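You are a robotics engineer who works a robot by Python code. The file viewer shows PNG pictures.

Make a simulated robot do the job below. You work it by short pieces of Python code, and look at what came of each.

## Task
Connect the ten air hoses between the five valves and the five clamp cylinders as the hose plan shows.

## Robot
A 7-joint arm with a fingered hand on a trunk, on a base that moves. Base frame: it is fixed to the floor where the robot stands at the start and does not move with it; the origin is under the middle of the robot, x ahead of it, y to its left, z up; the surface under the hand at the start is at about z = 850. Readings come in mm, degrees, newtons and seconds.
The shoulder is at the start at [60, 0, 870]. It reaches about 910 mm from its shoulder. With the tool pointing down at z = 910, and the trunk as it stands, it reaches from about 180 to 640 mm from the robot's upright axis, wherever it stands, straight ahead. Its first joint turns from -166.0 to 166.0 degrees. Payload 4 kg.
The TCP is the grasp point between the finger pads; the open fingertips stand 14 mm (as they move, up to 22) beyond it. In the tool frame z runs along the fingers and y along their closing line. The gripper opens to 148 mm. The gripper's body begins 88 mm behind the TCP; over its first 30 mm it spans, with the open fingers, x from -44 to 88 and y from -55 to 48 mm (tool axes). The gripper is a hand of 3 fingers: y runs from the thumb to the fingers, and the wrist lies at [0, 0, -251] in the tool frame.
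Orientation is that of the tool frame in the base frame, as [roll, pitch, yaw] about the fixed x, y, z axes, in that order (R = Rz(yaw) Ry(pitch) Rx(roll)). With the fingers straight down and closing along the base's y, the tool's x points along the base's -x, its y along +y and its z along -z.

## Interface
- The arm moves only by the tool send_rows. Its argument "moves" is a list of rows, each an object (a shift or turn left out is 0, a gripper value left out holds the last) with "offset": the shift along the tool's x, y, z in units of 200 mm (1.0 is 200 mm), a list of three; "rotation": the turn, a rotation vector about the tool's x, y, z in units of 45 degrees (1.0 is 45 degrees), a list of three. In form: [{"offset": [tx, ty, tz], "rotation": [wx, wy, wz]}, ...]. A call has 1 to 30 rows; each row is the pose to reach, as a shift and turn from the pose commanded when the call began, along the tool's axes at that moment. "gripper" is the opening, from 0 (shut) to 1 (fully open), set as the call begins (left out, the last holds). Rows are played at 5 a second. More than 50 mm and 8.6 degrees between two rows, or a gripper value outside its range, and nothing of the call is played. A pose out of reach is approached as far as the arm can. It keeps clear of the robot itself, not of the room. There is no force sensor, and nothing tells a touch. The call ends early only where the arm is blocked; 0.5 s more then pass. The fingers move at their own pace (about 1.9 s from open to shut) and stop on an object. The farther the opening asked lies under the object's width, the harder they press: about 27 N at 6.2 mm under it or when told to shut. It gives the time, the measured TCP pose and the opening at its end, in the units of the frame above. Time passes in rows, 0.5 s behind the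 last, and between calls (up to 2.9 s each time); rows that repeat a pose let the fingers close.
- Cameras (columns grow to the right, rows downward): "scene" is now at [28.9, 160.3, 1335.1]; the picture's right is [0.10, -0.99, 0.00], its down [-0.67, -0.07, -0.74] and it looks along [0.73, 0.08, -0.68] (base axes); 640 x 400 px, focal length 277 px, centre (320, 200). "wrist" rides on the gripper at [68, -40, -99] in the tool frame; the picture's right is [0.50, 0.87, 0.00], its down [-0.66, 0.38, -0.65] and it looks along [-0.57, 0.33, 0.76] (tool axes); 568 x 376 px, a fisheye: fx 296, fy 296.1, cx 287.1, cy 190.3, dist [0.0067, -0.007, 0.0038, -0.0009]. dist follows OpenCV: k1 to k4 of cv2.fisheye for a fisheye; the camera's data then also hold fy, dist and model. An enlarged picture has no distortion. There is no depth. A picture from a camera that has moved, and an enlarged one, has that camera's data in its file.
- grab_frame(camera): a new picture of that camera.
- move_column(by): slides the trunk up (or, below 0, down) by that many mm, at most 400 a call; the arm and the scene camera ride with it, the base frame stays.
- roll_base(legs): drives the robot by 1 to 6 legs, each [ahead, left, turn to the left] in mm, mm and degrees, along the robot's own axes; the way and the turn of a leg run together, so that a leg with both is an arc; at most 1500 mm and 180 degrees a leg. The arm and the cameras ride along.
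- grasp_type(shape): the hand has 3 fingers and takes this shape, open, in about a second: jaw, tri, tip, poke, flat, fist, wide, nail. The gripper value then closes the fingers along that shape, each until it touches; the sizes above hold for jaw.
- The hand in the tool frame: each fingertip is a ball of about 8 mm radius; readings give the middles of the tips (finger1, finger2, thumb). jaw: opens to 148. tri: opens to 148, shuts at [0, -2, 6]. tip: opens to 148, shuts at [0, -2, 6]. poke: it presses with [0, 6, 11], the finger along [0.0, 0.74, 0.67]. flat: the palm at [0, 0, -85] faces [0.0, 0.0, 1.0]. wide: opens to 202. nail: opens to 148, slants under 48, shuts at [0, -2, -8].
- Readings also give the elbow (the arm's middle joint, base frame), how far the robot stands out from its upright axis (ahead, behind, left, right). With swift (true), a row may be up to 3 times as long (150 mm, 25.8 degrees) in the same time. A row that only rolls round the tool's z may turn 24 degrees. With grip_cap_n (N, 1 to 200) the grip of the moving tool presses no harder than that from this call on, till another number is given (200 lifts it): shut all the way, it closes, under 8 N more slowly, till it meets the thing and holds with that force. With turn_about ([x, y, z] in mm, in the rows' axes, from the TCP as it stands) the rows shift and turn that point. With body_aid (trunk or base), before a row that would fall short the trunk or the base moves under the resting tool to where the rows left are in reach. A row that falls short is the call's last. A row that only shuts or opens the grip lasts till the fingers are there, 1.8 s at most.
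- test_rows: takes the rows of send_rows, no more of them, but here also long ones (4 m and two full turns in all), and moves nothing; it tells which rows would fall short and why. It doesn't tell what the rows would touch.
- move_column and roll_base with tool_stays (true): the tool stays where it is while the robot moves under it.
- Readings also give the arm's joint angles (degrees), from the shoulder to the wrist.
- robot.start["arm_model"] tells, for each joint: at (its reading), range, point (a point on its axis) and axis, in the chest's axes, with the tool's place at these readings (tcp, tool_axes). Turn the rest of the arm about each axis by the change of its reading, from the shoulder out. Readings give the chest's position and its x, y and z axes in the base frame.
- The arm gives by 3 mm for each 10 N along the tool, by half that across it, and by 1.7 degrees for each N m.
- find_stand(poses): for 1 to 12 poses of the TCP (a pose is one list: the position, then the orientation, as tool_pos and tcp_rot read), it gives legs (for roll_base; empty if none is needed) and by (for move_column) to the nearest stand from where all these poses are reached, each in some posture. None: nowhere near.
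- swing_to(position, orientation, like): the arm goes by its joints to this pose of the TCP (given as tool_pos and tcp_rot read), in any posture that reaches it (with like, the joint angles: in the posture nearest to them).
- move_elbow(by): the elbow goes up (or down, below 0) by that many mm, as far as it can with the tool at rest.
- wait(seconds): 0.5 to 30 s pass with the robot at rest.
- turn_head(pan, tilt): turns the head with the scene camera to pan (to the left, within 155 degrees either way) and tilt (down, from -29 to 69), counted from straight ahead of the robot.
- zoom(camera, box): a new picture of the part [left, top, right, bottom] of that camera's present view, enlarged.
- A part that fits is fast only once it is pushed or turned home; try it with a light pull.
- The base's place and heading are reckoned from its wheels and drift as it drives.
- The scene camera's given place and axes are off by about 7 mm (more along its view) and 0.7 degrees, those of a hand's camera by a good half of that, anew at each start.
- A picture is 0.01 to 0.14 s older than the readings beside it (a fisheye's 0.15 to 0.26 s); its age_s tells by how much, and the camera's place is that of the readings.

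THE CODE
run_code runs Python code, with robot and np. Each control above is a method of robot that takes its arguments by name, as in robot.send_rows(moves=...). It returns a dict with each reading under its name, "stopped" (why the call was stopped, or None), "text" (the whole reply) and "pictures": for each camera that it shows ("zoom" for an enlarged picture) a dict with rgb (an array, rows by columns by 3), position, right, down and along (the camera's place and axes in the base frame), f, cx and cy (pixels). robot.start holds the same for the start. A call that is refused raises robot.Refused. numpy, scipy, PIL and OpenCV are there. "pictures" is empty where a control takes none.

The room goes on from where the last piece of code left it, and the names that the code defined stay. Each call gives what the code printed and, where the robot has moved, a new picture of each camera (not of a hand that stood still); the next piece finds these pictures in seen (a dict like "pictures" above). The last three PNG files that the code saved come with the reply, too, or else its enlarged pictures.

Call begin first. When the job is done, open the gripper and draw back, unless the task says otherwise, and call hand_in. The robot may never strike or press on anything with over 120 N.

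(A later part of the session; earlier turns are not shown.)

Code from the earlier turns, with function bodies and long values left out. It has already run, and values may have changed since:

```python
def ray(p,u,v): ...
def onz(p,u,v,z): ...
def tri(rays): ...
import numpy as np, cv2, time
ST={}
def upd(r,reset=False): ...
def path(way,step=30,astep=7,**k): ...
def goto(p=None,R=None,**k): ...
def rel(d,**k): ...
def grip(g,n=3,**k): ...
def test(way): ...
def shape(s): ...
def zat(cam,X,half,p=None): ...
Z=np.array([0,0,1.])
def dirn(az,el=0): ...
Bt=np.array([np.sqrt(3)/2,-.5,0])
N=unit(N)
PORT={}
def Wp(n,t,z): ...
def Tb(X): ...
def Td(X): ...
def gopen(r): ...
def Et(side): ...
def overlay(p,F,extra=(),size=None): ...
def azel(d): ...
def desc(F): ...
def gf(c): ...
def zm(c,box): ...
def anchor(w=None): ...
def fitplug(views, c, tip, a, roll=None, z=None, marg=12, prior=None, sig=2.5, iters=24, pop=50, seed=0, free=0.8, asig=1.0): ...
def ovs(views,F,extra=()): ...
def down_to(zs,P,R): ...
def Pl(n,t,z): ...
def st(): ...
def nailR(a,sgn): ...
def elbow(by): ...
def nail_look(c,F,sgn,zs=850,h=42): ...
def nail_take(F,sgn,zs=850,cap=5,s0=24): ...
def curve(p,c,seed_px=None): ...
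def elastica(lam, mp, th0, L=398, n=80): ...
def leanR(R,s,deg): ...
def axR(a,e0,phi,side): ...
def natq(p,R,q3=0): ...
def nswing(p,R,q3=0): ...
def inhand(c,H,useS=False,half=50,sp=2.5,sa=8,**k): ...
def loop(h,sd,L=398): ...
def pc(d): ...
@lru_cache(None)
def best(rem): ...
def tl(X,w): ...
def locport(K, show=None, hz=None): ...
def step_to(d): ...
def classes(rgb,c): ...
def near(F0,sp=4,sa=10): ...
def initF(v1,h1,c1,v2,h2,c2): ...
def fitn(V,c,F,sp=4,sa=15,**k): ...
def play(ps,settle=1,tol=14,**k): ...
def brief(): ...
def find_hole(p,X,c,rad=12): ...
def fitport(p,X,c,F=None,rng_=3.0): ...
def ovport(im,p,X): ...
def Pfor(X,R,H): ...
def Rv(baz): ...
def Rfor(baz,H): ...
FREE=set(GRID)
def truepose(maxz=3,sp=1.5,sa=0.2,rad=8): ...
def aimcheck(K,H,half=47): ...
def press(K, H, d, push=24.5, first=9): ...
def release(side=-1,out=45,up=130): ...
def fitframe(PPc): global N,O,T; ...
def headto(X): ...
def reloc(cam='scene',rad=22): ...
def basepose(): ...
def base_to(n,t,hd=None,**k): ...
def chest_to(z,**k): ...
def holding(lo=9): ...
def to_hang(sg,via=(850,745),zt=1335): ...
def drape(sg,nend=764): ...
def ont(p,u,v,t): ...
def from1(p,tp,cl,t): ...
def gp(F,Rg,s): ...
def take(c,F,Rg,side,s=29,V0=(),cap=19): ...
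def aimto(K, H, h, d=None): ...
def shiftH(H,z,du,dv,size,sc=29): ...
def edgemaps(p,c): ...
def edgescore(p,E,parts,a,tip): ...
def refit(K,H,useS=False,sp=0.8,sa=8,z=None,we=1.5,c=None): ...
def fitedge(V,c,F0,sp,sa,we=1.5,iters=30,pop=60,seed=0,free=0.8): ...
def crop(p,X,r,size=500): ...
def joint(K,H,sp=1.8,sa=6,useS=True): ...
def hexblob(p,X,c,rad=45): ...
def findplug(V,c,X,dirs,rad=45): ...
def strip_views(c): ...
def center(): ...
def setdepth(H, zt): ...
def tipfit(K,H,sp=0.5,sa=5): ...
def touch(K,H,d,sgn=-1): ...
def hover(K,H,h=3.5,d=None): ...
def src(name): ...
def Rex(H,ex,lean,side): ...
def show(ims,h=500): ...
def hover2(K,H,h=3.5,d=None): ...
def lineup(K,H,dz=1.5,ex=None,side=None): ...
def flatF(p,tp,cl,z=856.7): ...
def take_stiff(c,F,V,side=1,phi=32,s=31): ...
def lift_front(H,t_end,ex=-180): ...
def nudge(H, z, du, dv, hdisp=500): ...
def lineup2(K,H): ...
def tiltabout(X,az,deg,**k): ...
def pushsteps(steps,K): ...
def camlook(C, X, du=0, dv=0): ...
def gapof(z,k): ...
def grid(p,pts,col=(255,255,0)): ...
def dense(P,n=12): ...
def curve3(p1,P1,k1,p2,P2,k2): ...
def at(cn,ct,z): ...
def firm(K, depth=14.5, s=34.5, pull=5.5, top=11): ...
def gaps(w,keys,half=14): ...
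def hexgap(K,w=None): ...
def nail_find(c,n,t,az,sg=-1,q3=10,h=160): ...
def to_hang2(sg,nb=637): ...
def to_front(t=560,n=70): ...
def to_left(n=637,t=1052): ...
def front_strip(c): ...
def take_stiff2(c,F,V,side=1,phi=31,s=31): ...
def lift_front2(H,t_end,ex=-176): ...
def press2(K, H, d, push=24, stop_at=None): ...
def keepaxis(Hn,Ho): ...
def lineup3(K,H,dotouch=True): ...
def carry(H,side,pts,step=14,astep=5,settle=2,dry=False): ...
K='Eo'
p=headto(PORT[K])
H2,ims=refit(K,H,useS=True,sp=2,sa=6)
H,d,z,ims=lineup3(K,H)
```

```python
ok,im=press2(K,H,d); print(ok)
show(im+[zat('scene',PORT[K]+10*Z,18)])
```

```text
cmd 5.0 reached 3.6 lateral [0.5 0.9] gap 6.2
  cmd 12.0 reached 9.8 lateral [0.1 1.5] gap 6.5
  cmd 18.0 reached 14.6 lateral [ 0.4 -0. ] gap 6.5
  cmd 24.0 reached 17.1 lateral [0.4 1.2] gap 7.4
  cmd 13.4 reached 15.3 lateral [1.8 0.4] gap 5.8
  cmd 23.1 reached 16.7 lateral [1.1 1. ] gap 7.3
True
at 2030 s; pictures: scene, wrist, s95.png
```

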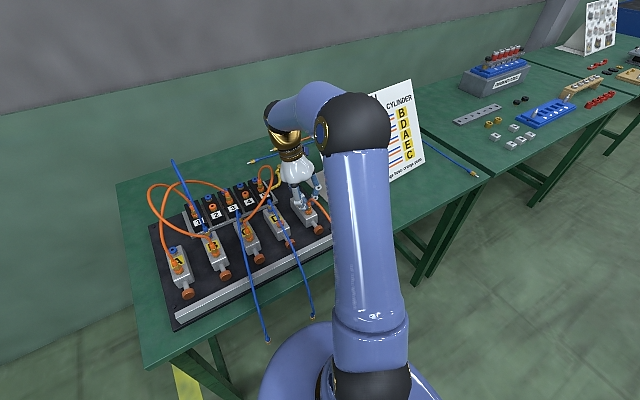

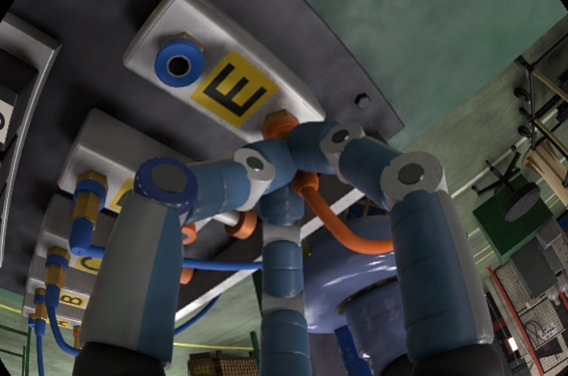

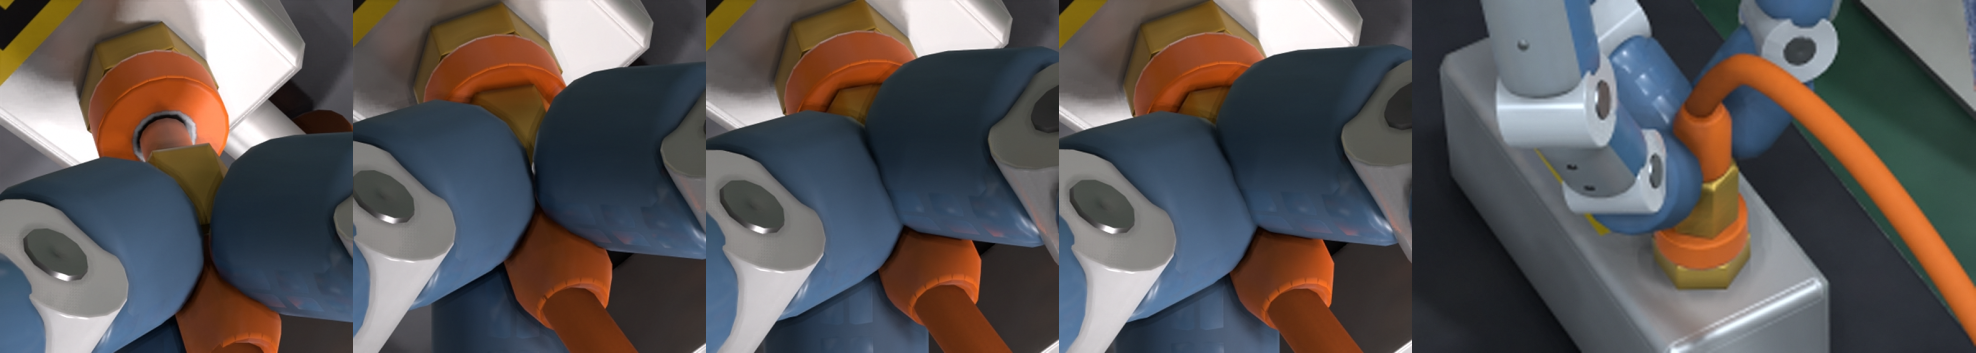

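```python
lib=r'''
def firm2(K,depth=14.8,s=33.5):
    # open fingers stand round a plug in port K: centre, grip, push home
    w,x,out=truepose(); tgt=PORT[K]+(s+6-depth)*Z; e=tgt-(w['toolp']+x[:3]); print('centre by',Td(e),'ports',len(out))
    if np.linalg.norm(e)>11: raise RuntimeError('far off')
    rel(e,step=2,settle=2); w=gf('wrist'); e0=w['toolp']-ST['cp']; ims=[zat('wrist',PORT[K]+12*Z,47,w)['rgb']]
    grip(0,6,grip_cap_n=8); grip(0,5,grip_cap_n=27); w=gf('wrist'); ims.append(zat('wrist',PORT[K]+12*Z,47,w)['rgb'])
    Pn=ST['cp'].copy(); dp=5; 
    for i in range(5):
        goto(Pn-dp*Z,step=2.5,settle=2,tol=25); w=gf('wrist'); lag=(w['toolp']-ST['cp']-e0)[2]
        print('  %.1f moved %.1f force ~%.0f'%(dp,dp-lag,lag*3.3),ST['r']['finger_gap'])
        if lag>8.3: break
        dp=dp-lag+9.7
    ims.append(zat('wrist',PORT[K]+12*Z,47,w)['rgb'])
    goto(Pn-(dp-lag+0.7)*Z,step=3,settle=1,tol=25); grip(gopen(20),5,grip_cap_n=8)
    return ims
def refirm(K,**k):
    baz=azel(ST['cR']@Bt)[0]; grip(gopen(20),5,grip_cap_n=8); w=gf('wrist'); e=w['toolp']-ST['cp']
    goto(PORT[K]+26*Z-e,Rv(baz),step=2,astep=3,settle=1)
    return firm2(K,**k)
'''
open('lib24.py','a').write(lib); exec(lib)
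FREE.discard('Eo')
ims=refirm('Eo'); show(ims)
rel([0,0,55],step=8); rel(110*Z-20*N,step=20)
```

```text
centre by [-2.1 -0.  -1. ] ports 2
  5.0 moved 1.1 force ~13 7.4
  10.8 moved 1.8 force ~30 7.8
at 2047 s; pictures: scene, wrist, s96.png
```

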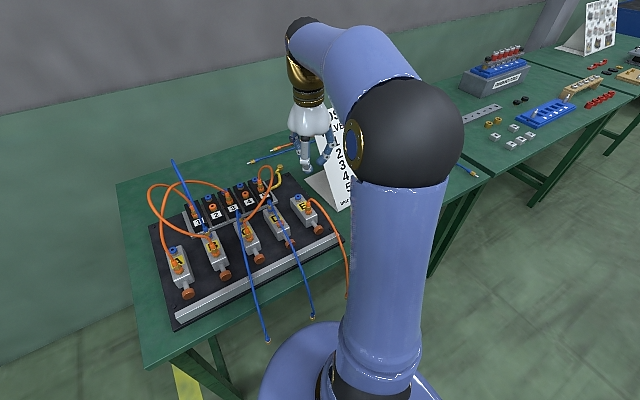

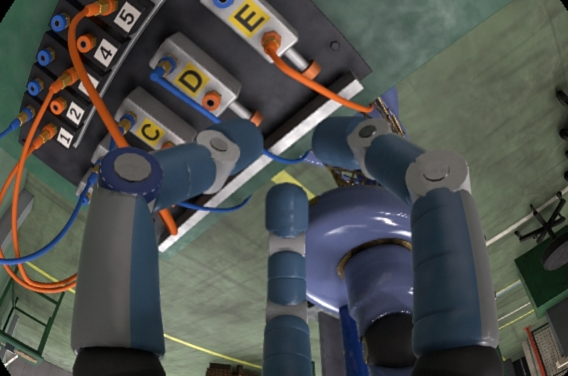

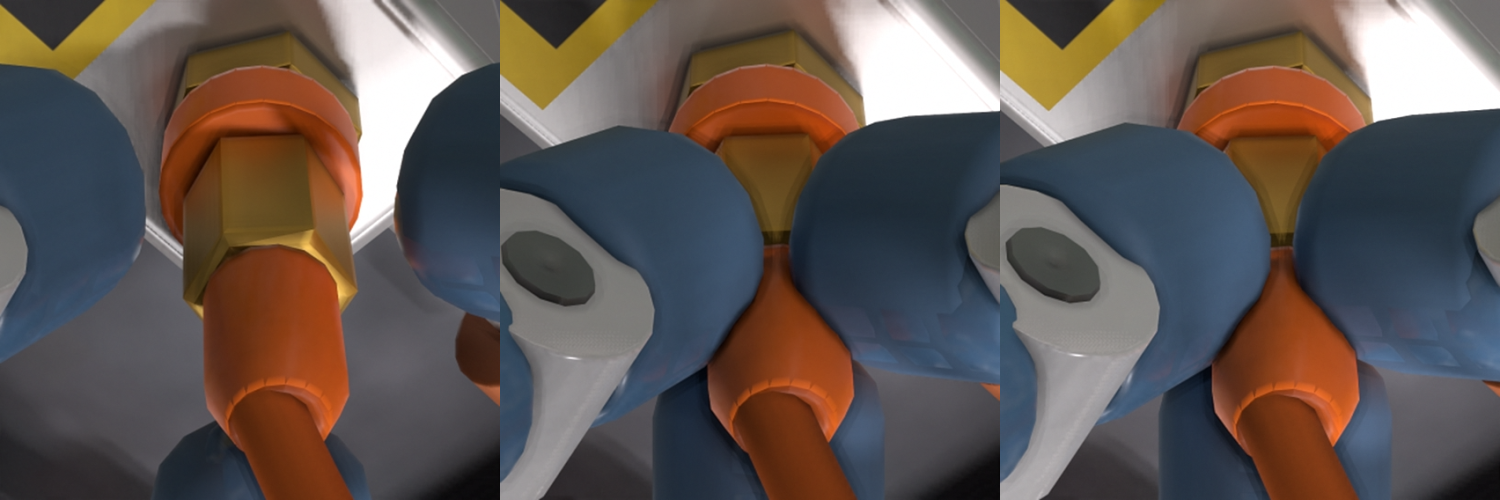

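```python
nswing(Wp(420,330,1230),Rv(200),q3=0); chest_to(880)
base_to(55,-170,0)
shape('nail'); grip(gopen(22),grip_cap_n=5)
sg=-1
nswing(Wp(430,-345,1030),Rv(268),q3=0); w=anchor()
F=dict(tip=Wp(411,-332,856.7),a=dirn(-2))
z=zat('wrist',F['tip']+23*F['a'],50,w); F=fitplug([z],'b',F['tip'],F['a'],z=856.7,sig=6); print(desc(F))
show([w,overlay(z,F)])
```

```text
like [ 20.5  -5.5   1.   85.5   0.1 100.  -99.4] 0.0
t 2051.2 tcp [ 420.5  330.3 1230.1] err [0. 0. 0.] gap 25.4 q [ 19  -6   0  86   0 100 -99] base [ 64.3 434.6] hd 0.0 chest 1049 
t 2057.6 tcp [ 412.5 -284.9 1060.2] err [0. 0. 0.] gap 25.4 q [ 19  -6   0  86   0 100 -99] base [  55.4 -178.9] hd -0.3 chest 883 
like [ -81.2  -31.7  -71.4   85.6  -30.9  103.4 -143.3] 0.0
t 2064.8 tcp [ 431.  -344.  1029.3] err [0. 0. 0.] gap 29.0 q [ -81  -32  -71   86  -31  104 -143] base [  55.5 -178.6] hd -0.3 chest 883 
tip [ 411.3 -325.9  856.7] hosedir az,el [-1.4  0. ] score 613
at 2065 s; pictures: scene, wrist, s97.png
```

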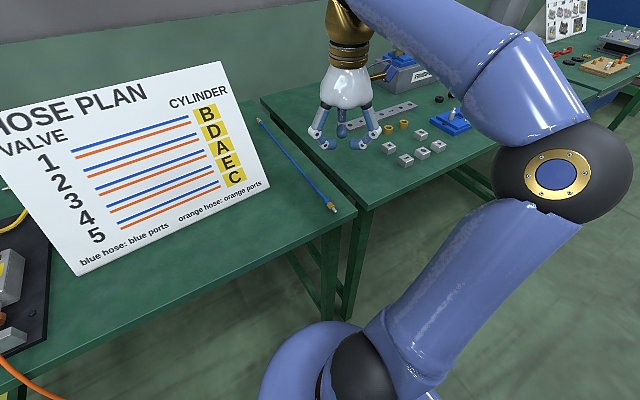

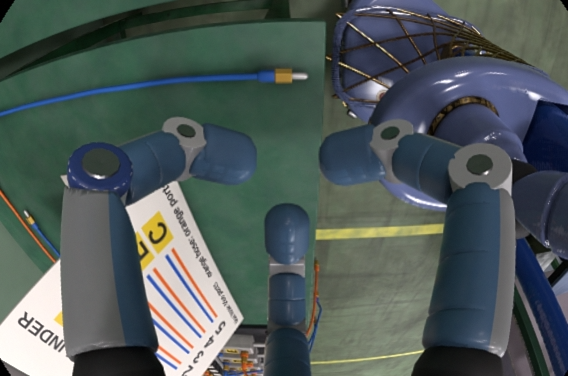

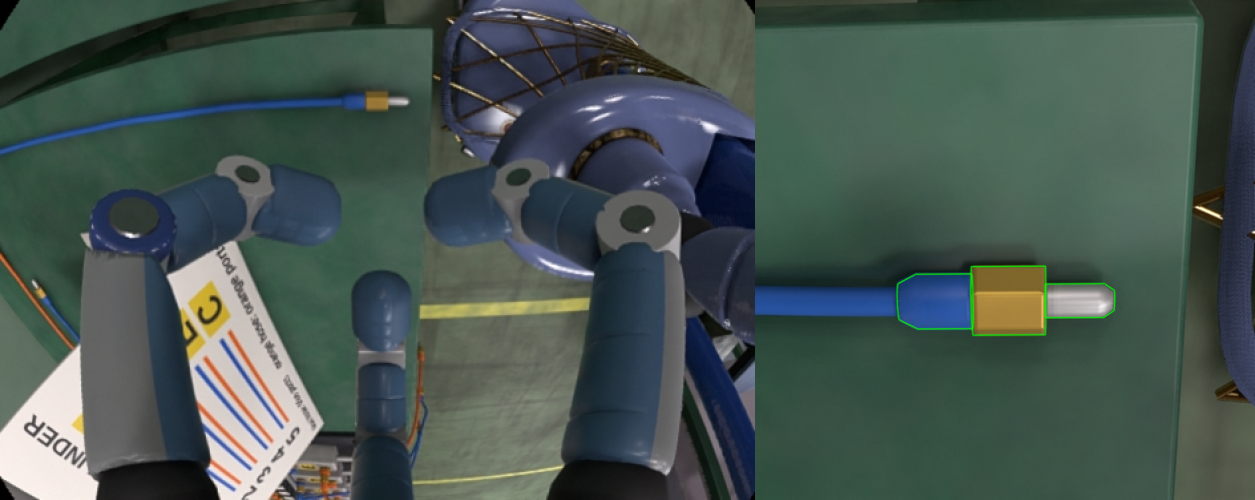

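```python
ne=np.mean([Tb(onz(w,*q,850))[0] for q in [(325,40),(322,110)]]); print('edge',ne)
sg=1; Rn=nailR(F['a'],sg)
nswing(Wp(430,-305,1030),Rn,q3=0); anchor()
F,im0=nail_look('b',F,sg,h=50)
ok,im=nail_take(F,sg); holding(); grip(0,3,grip_cap_n=9)
Rn=nailR(dirn(-4),sg)
path([(Wp(ne-74,-305,868),Rn),(Wp(ne-76,-305,855),Rn)],step=10,settle=2); holding()
grip(gopen(23),7); upd(robot.wait(seconds=1.0)); rel([0,0,60],step=12); w=anchor()
shape('jaw'); grip(gopen(30),grip_cap_n=8)
X=Wp(338,-308,803); V=[zat('wrist',X,65)]
goto(Wp(345,-320,880),Rv(180),settle=2); w=anchor(); V.insert(0,zat('wrist',X,65,w)); brief()
F=findplug(V,'b',X,[dirn(0,45),dirn(0,85)])
show([im0,im]+ovs(V,F))
```

```text
edge 395.6295568204901
like [21.5 -2.9  0.3 88.8  0.  94.1  9.9] 0.0
t 2067.8 tcp [ 430.1 -304.9 1029.7] err [0. 0. 0.] gap 29.0 q [14 -3 -7 89  0 94 10] base [  55.5 -178.7] hd -0.3 chest 882 
tip [ 412.2 -326.5  856.7] hosedir az,el [-1.5  0. ] score 410
gap 29.4 r [23.2 22.1 21.5] z [-7.9 -8.1 -8.6] tcp [ 436.9 -323.7  849.7] err [ 0.6 -1.5  1.7]
gap 16.6 r [15.1 15.1 14.7] z [-8.4 -8.4 -8.4] tcp [ 435.7 -323.5  872.4] err [-0.6 -1.3  0.4]
t 2092.2 tcp [ 343.9 -321.2  879. ] err [-0.1  0.6 -0.3] gap 44.2 q [  6 -14 -21 125  -6  69 -84] base [  55.5 -178.7] hd -0.3 chest 882 
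hex not found [None, None]
Traceback (most recent call last):
  File "code212", line 13, in <module>
    show([im0,im]+ovs(V,F))
                  ~~~^^^^^
TypeError: 'NoneType' object is not subscriptable
at 2092 s; pictures: scene, wrist, 3064_zoom.png, 3074_zoom.png, 3077_zoom.png
```

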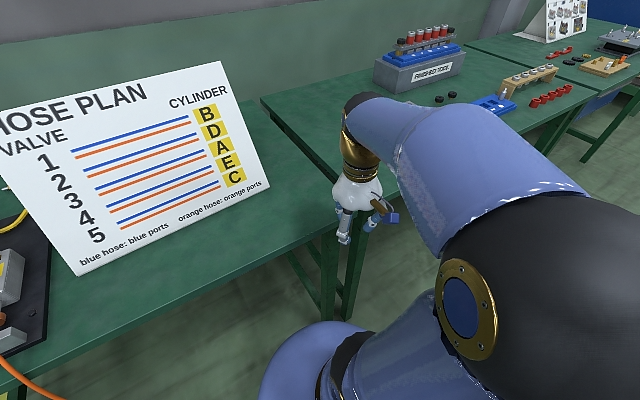

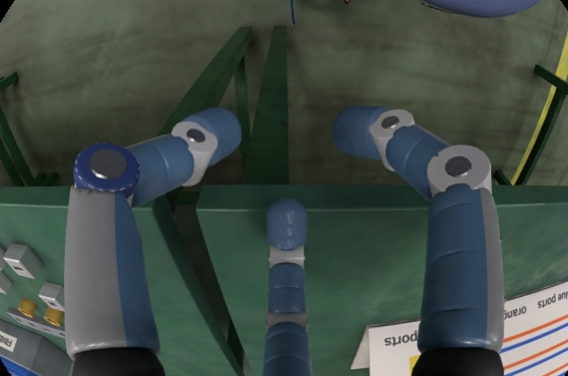

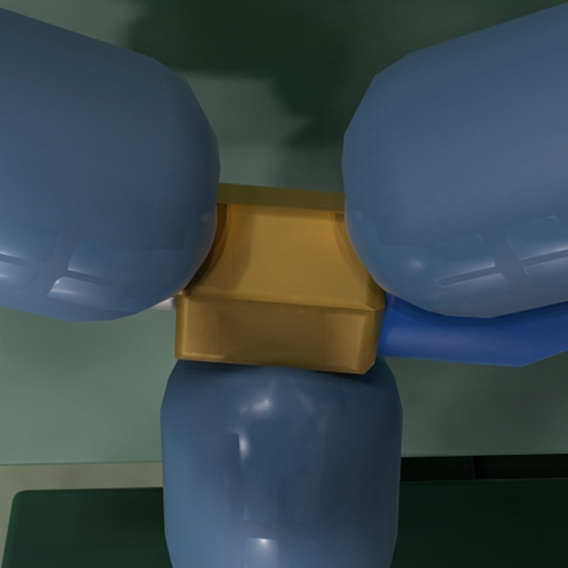

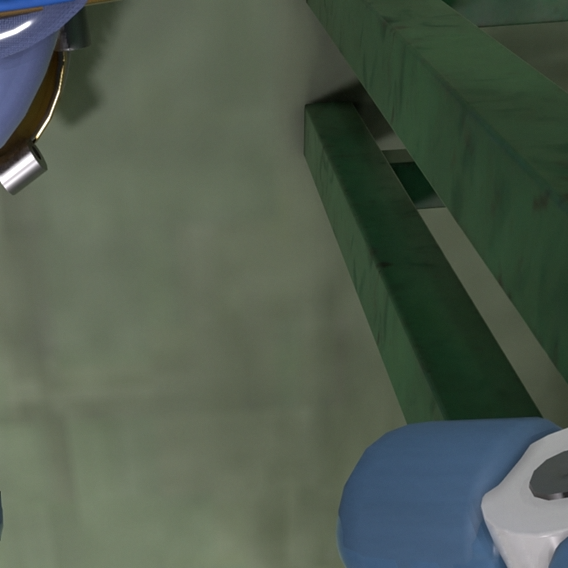

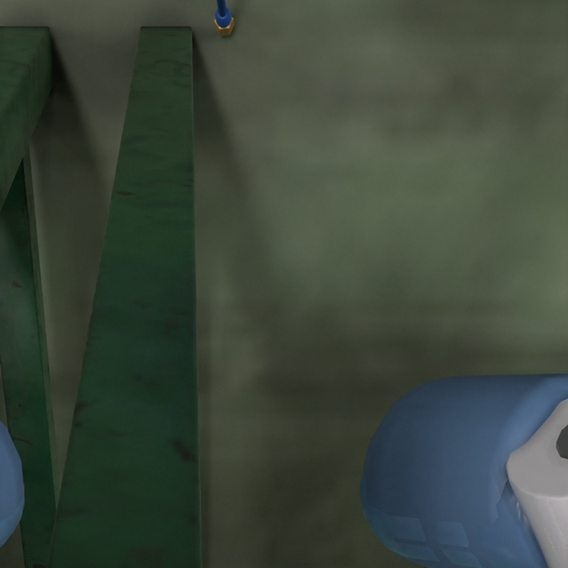

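```python
goto(Wp(320,-420,900),Rv(200)); goto(Wp(300,-560,860),Rv(262),settle=2); w=anchor(); brief()
z=zat('wrist',Wp(300,-300,100),110,w)
show([w,z],700)
```

```text
t 2097.2 tcp [ 303.  -559.4  860.7] err [-0.2  0.9  0.5] gap 44.3 q [ -60  -60  -77  100  -58   96 -157] base [  55.5 -178.7] hd -0.3 chest 882
at 2097 s; pictures: scene, wrist, s98.png
```

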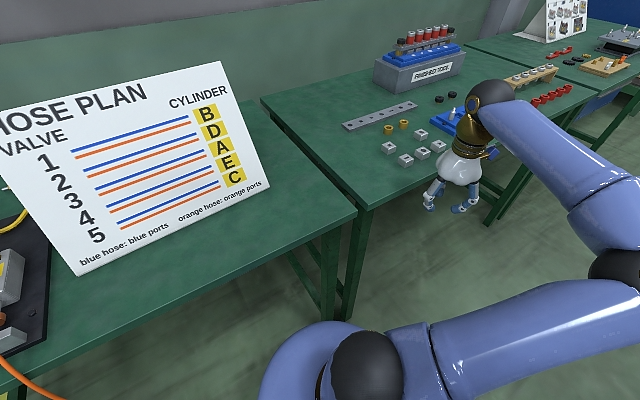

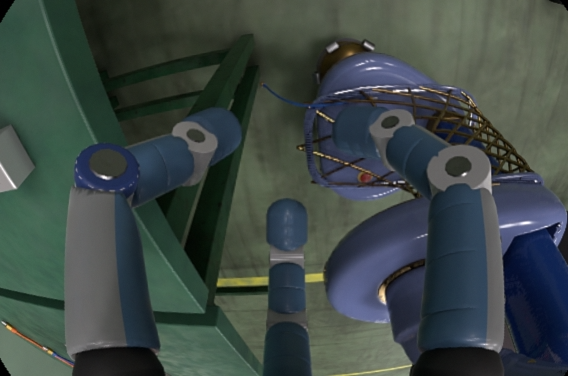

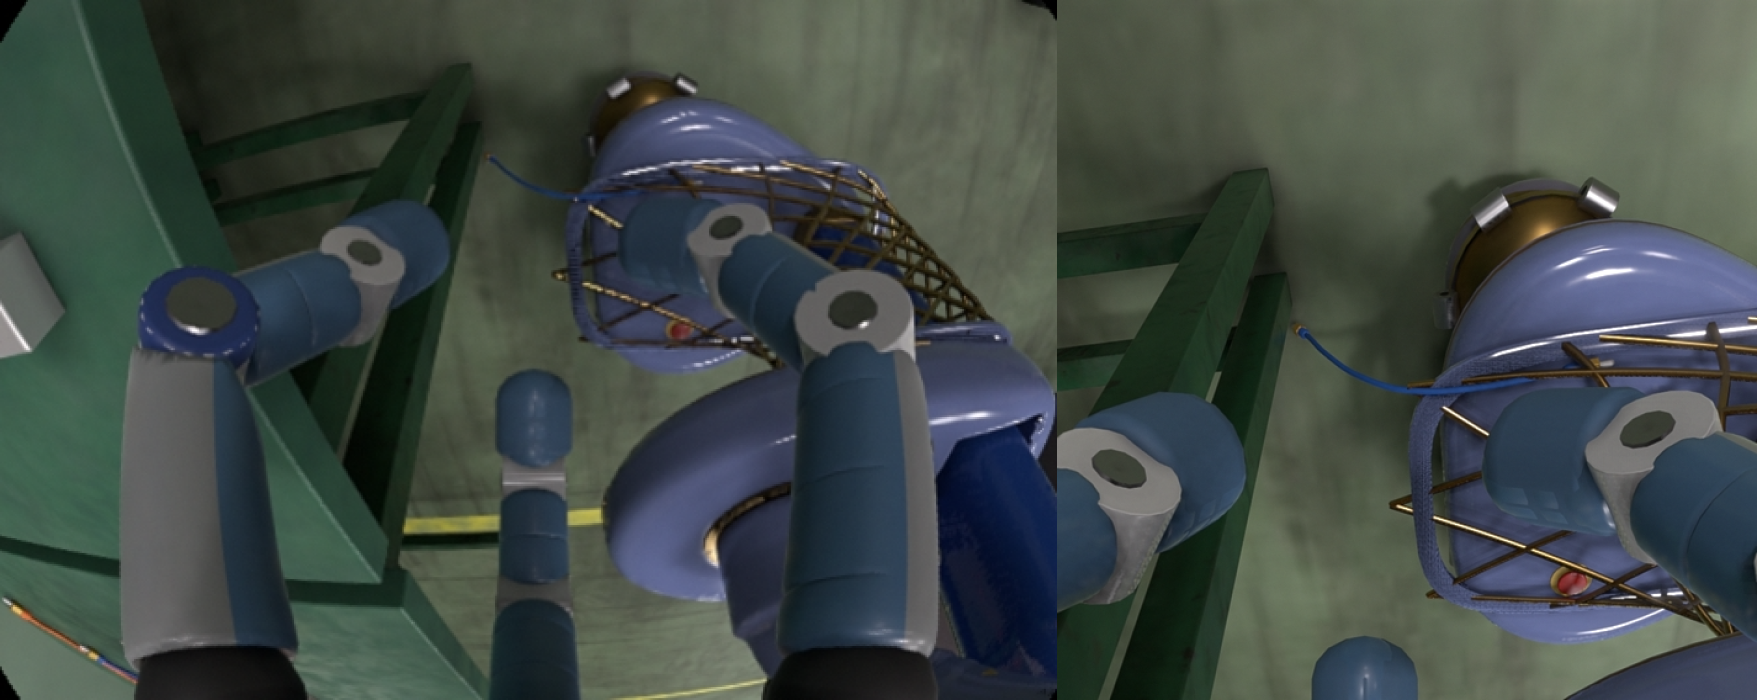

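```python
wA=w; zA=z; k=568/700
Xf,e=tri([ray(V[0],224,26),ray(zA,(1297-1057)*k,329*k)]); print('front plug',Tb(Xf),e)
zA2=zat('wrist',Xf,25,wA); zA3=zm('wrist',[362-30,97-30,362+30,97+30])
goto(Wp(320,-420,900),Rv(200)); nswing(Wp(290,-330,900),Rv(150),q3=0)
goto(Wp(260,-400,800),Rv(170),settle=2); wB=anchor(); brief()
show([zA2,zA3,wB],600)
```

```text
front plug [ 424.  -294.6   10. ] [1.24, 1.24]
like [ 49.7 -21.7   7.2 128.1   2.7  73.5 -74. ] 0.0
t 2102.4 tcp [ 289.5 -329.4  900.1] err [0. 0. 0.] gap 44.3 q [ 45 -22   4 128   1  73 -72] base [  55.5 -178.7] hd -0.3 chest 882 
t 2103.9 tcp [ 262.2 -402.8  800.5] err [-0.1  0.1  0.9] gap 44.3 q [  47   -8   -9  136   -2   52 -105] base [  55.5 -178.6] hd -0.3 chest 881
at 2104 s; pictures: scene, wrist, s99.png
```

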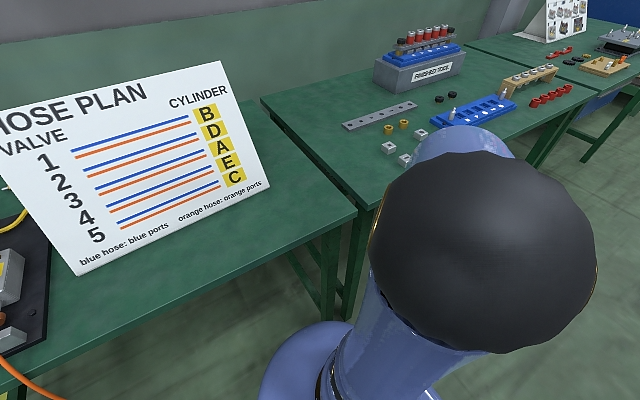

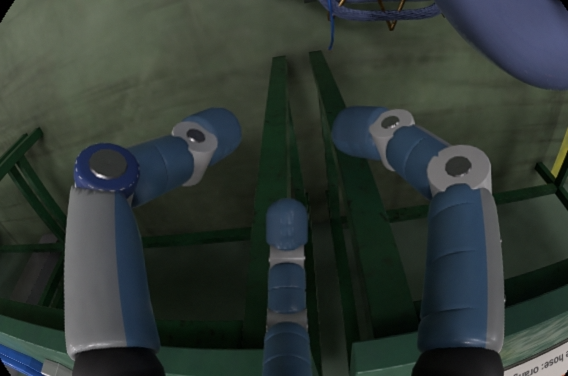

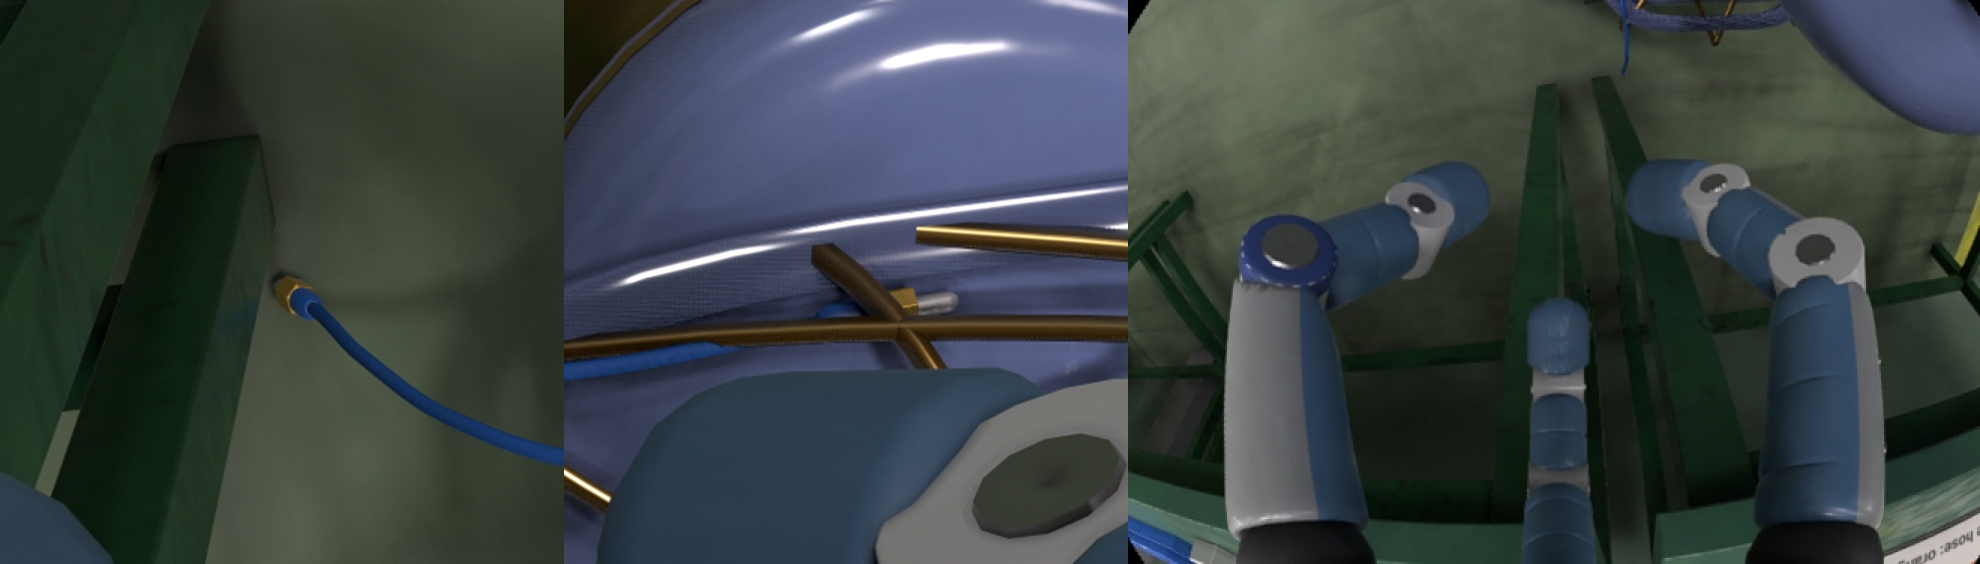

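```python
goto(Wp(280,-400,900),Rv(170)); goto(Wp(330,-380,930),Rv(240)); 
base_to(-200,-179); w=anchor()
goto(Wp(200,-430,880),Rv(250),settle=2); w=anchor(); brief()
p=headto(Wp(250,-290,0))
show([w,p],620)
```

```text
t 2109.7 tcp [  53.4 -378.3  931. ] err [0. 0. 0.] gap 44.3 q [  32  -12   -9  115   -2   77 -160] base [-217.1 -182.5] hd -0.2 chest 881 
t 2111.6 tcp [ 199.9 -428.1  877.3] err [-0.3  0.7 -0.6] gap 44.3 q [  29   14   -6   95    2   71 -166] base [-216.6 -182.6] hd -0.2 chest 882
at 2113 s; pictures: scene, wrist, s100.png
```

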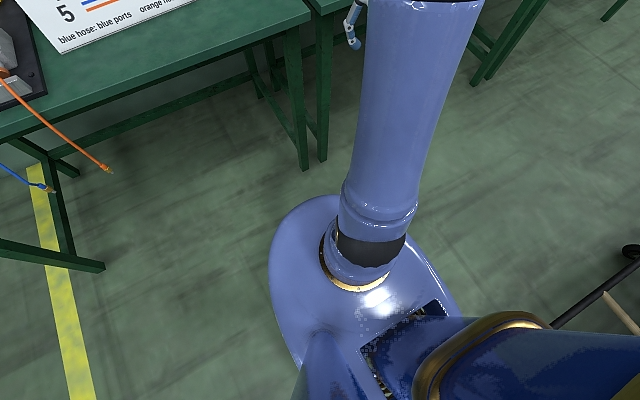

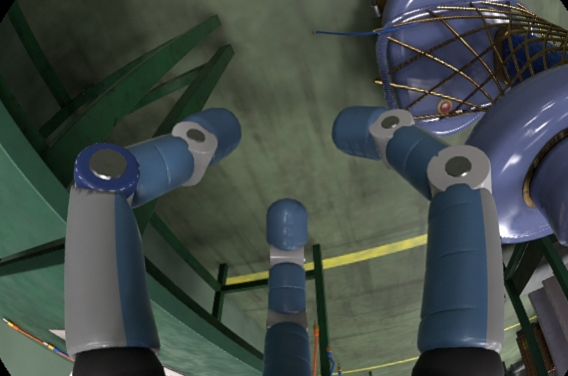

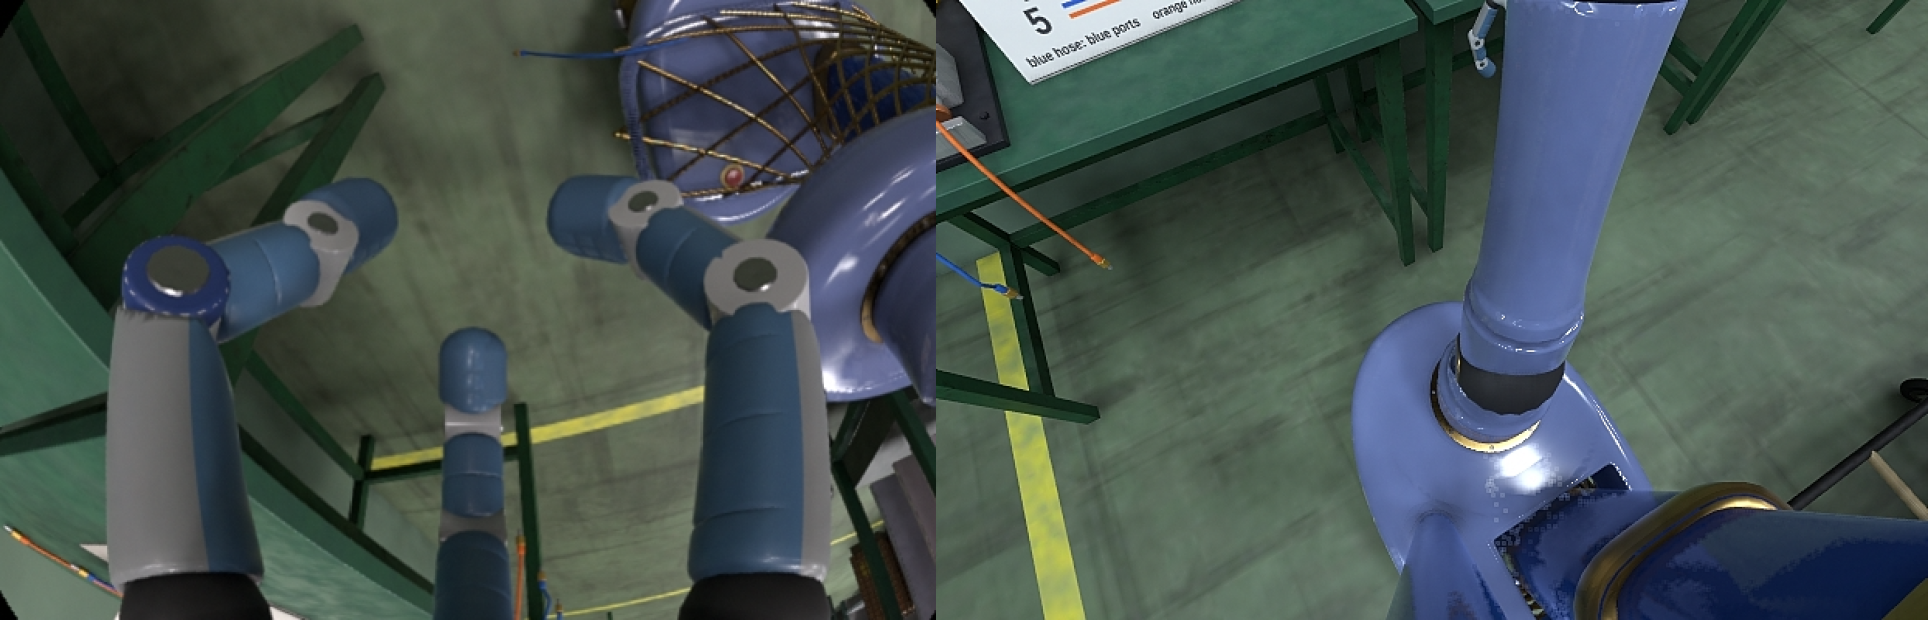

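```python
X0=onz(w,316,32,15); print(Tb(X0)); z0=zat('wrist',X0,25,w)
nswing(Wp(230,-290,850),Rv(70),q3=0); chest_to(720)
goto(Wp(235,-290,330),Rv(70),step=25,settle=2); w1=anchor(); brief()
z1=zat('wrist',X0,60,w1)
show([z0,w1,z1],600)
```

```text
[ 147.2 -302.4   15. ]
like [ 12.1  10.4  -3.5 105.    0.7  64.6  33.9] 0.0
t 2116.3 tcp [ 230.  -289.5  849.6] err [0. 0. 0.] gap 44.3 q [ 10  11  -6 105   1  65  33] base [-216.6 -182.6] hd -0.2 chest 881 
t 2122.4 tcp [ 237.8 -292.4  329.5] err [-1.3  0.2 -0.4] gap 44.3 q [ 14  55  -1 111   5  14  30] base [-216.6 -182.6] hd -0.2 chest 721
at 2122 s; pictures: scene, wrist, s101.png
```

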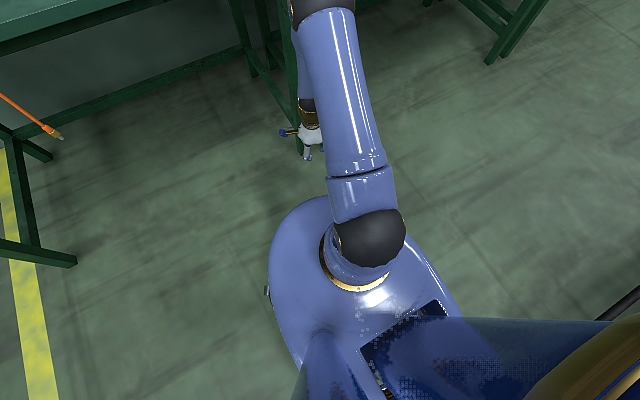

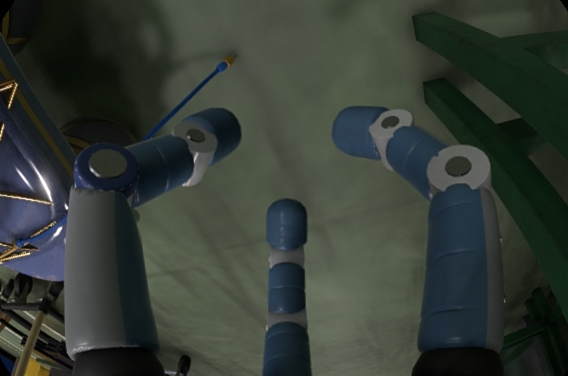

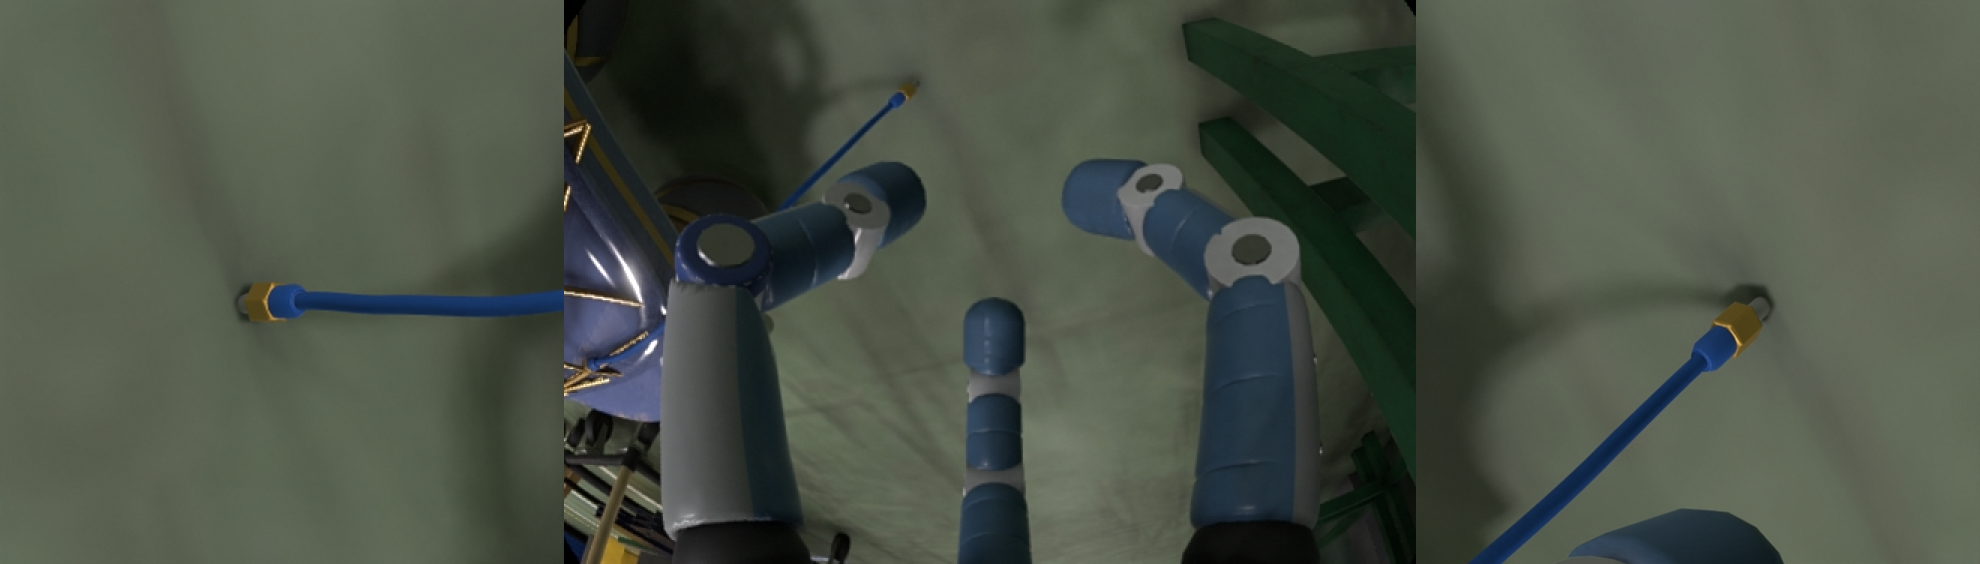

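```python
k=568/564
F0=initF(z0,(262*k,301*k),(287*k,302*k),z1,((1740-1416)*k,325*k),((1716-1416)*k,350*k))
F=fitn([z1,z0],'b',F0,sp=5,sa=12)
side=1; az=azel(F['a'])[0]
Rg=axR(F['a'],dirn(az+180)+Z,20,side); print(azel(Rg@Bt),azel(-Rg[:,2]))
G=gp(F,Rg,29); E=Rg@Et(side)
nswing(Wp(235,-300,330),Rg,q3=0)
goto(G+45*E-90*Rg[:,2],Rg,step=15,settle=2); w=anchor(); brief()
z2=zat('wrist',F['tip']+23*F['a'],55,w); F=fitn([z2,z1],'b',F,sp=4,sa=8)
show([w]+ovs([z2,z1],F))
```

```text
init [ 151.3 -303.2   15.5] [0.28, 0.28] [0.53, 0.53] [-175.6   66.7] len 20.2
tip [ 159.7 -302.2   -1. ] hosedir az,el [-175.9   62.2] score 691
[-56.1   3.9] [-175.9   82.2]
like [ 20.9  53.6   3.  117.2  18.5   2.2 137.9] 0.0
t 2124.6 tcp [ 236.  -299.6  330.7] err [0. 0. 0.] gap 44.3 q [ 21  54   3 117  24   2 132] base [-216.6 -182.6] hd -0.2 chest 721 
t 2128.1 tcp [ 176.3 -300.7  123.7] err [-0.5  0.5 -0.2] gap 44.3 q [ 32  88   9 101  16 -16 128] base [-216.6 -182.6] hd -0.2 chest 720 
tip [ 159.  -301.6    0.6] hosedir az,el [-174.    63.4] score 488
at 2128 s; pictures: scene, wrist, s102.png
```

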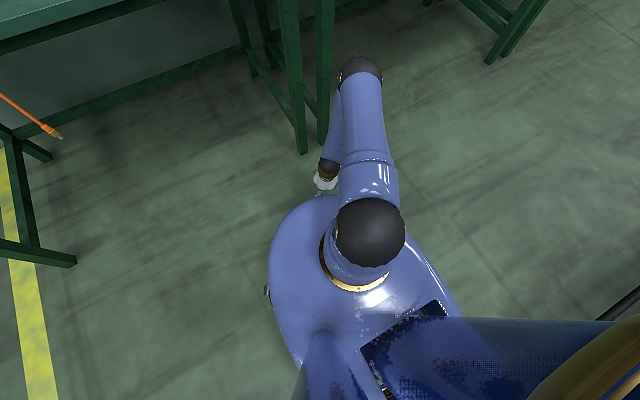

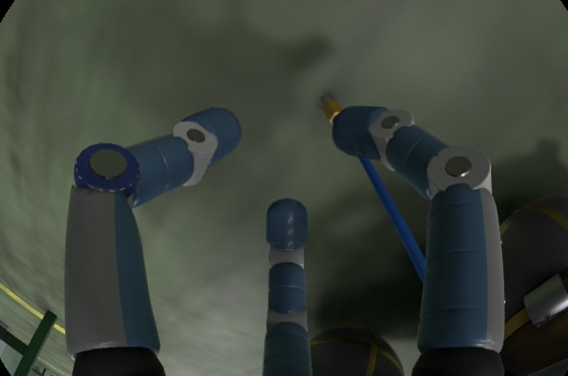

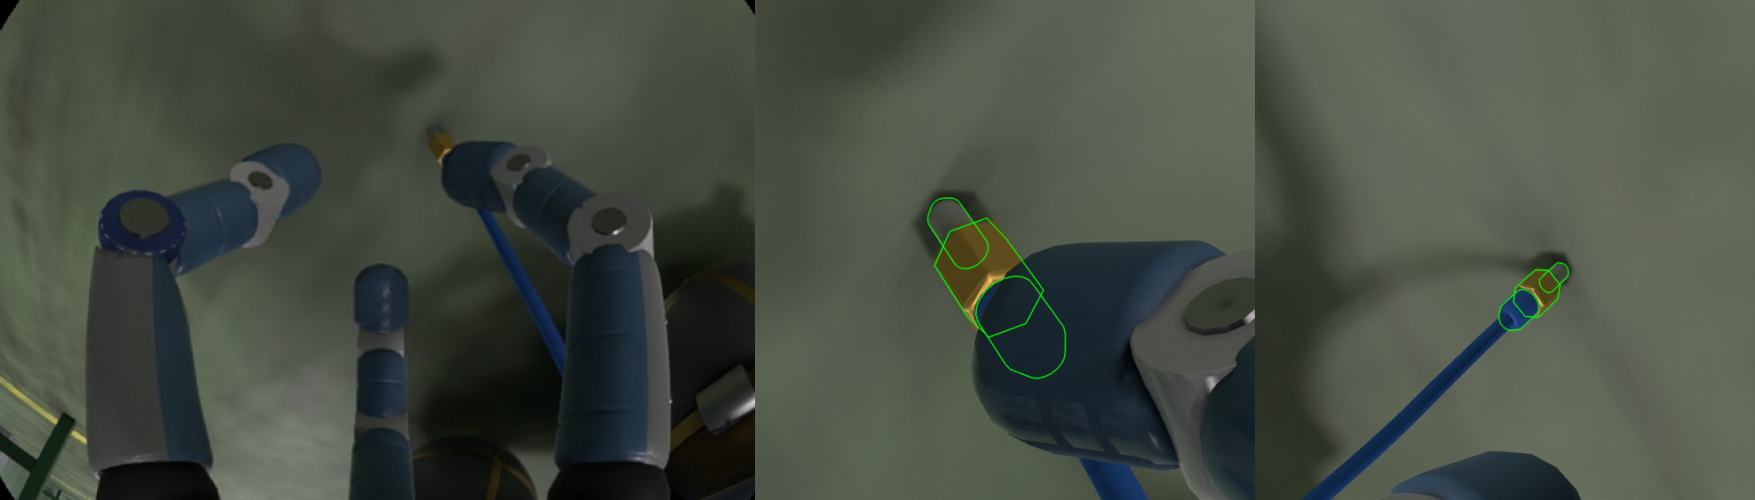

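```python
Rg=axR(F['a'],dirn(azel(F['a'])[0]+180)+Z,28,side); G=gp(F,Rg,30); E=Rg@Et(side)
print(test([(G+22*E-28*Rg[:,2],Rg),(G,Rg)]))
```

```text
every row is in reach
fingertips at the last pose, as now bent (base frame): [[204.0, -286.0, 29.0], [185.0, -237.0, 29.0], [236.0, -245.0, 28.0]]
at 2128 s; pictures: scene, wrist
```

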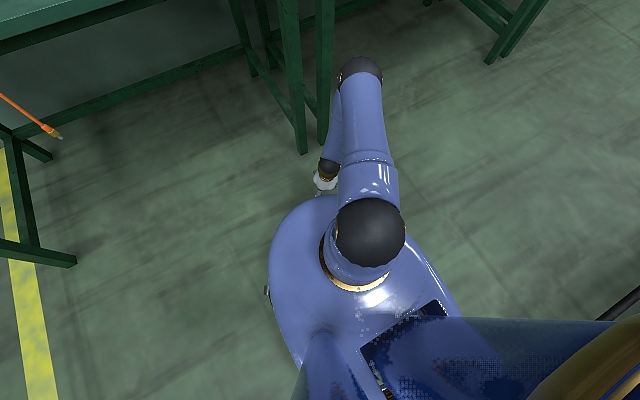

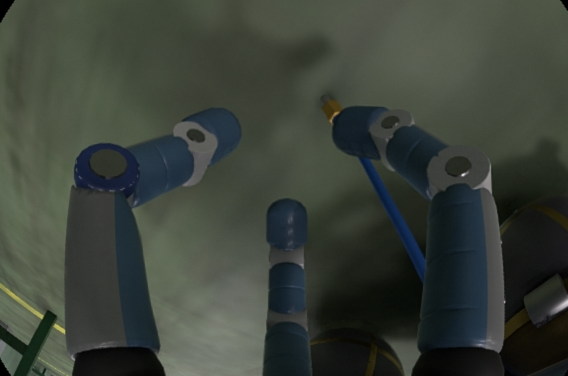

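```python
grip(gopen(20),2,grip_cap_n=8)
goto(G+24*E-30*Rg[:,2],Rg,step=12)
H,ims=take('b',F,Rg,side,30,[z2,z1]); brief(); show(ims)
```

```text
tip [ 158.2 -302.1    1.1] hosedir az,el [-174.3   63.8] score 639
gap 25.3 r [20.9 20.5 19.4] z [5.4 5.9 6.2] tcp [ 143.1 -303.3   34.3] err [-1.1  0.2  0.3]
gap 12.0 r [11.6 11.4  8.9] z [4.8 4.8 3.7] tcp [ 143.2 -303.3   34.4] err [-1.   0.2  0.3]
tip [ 152.4 -299.5    0.2] hosedir az,el [-161.   68.] score 108 | in tool [ -3.  -10.6  33.8] [0.089, 0.393, -0.915] phi 23.8
s [33.3 32.4 28.5] up [-1.1 -4.  10.3] lat [11.2 -9.6 -0.1] d [11.3 10.4 10.3]
t 2137.9 tcp [ 141.  -302.6   34.9] err [-3.1  0.9  0.9] gap 12.0 q [ 21 103   0  82  25  -3 128] base [-216.6 -182.6] hd -0.2 chest 720
at 2138 s; pictures: scene, wrist, s103.png
```

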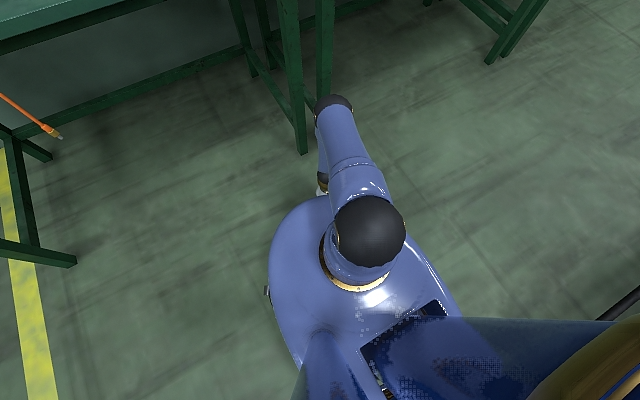

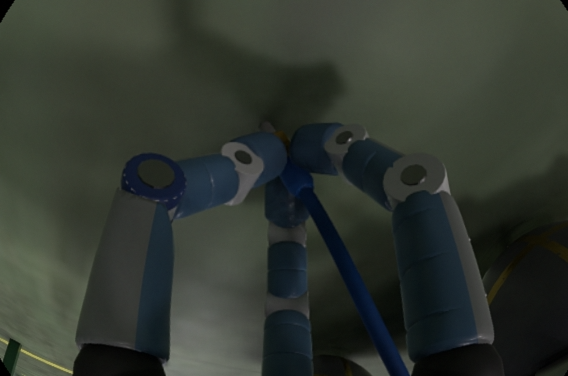

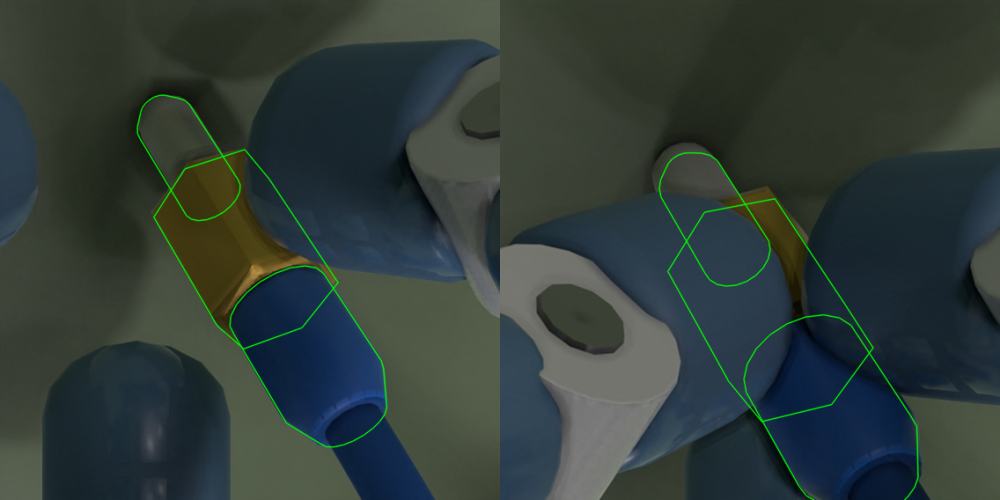

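```python
R=ST['cR']
path([(Wp(165,-302,70),R),(Wp(260,-290,200),R),(Wp(315,-270,300),R)],step=10,settle=3); holding(5); brief(); print(ST['r']['fingertips'])
w=anchor(); H2,ims=refit('Eb',H,sp=1.5,sa=8)
p=headto(Wp(200,-290,200))
show([w]+ims+[p])
```

```text
t 2146.2 tcp [ 314.1 -267.8  298.1] err [-0.9  2.2 -1.9] gap 10.3 q [  0  67 -13  90  25  28 145] base [-216.6 -182.6] hd -0.2 chest 725 
[[9.2, 6.0, 5.7], [-10.0, 6.8, 5.3], [0.4, -8.6, 3.8]]
refit tip [ -1.  -10.2  33.9] moved [2.  0.4 0.1] turn 4.1 phi 22.6 score 193
at 2147 s; pictures: scene, wrist, s104.png
```

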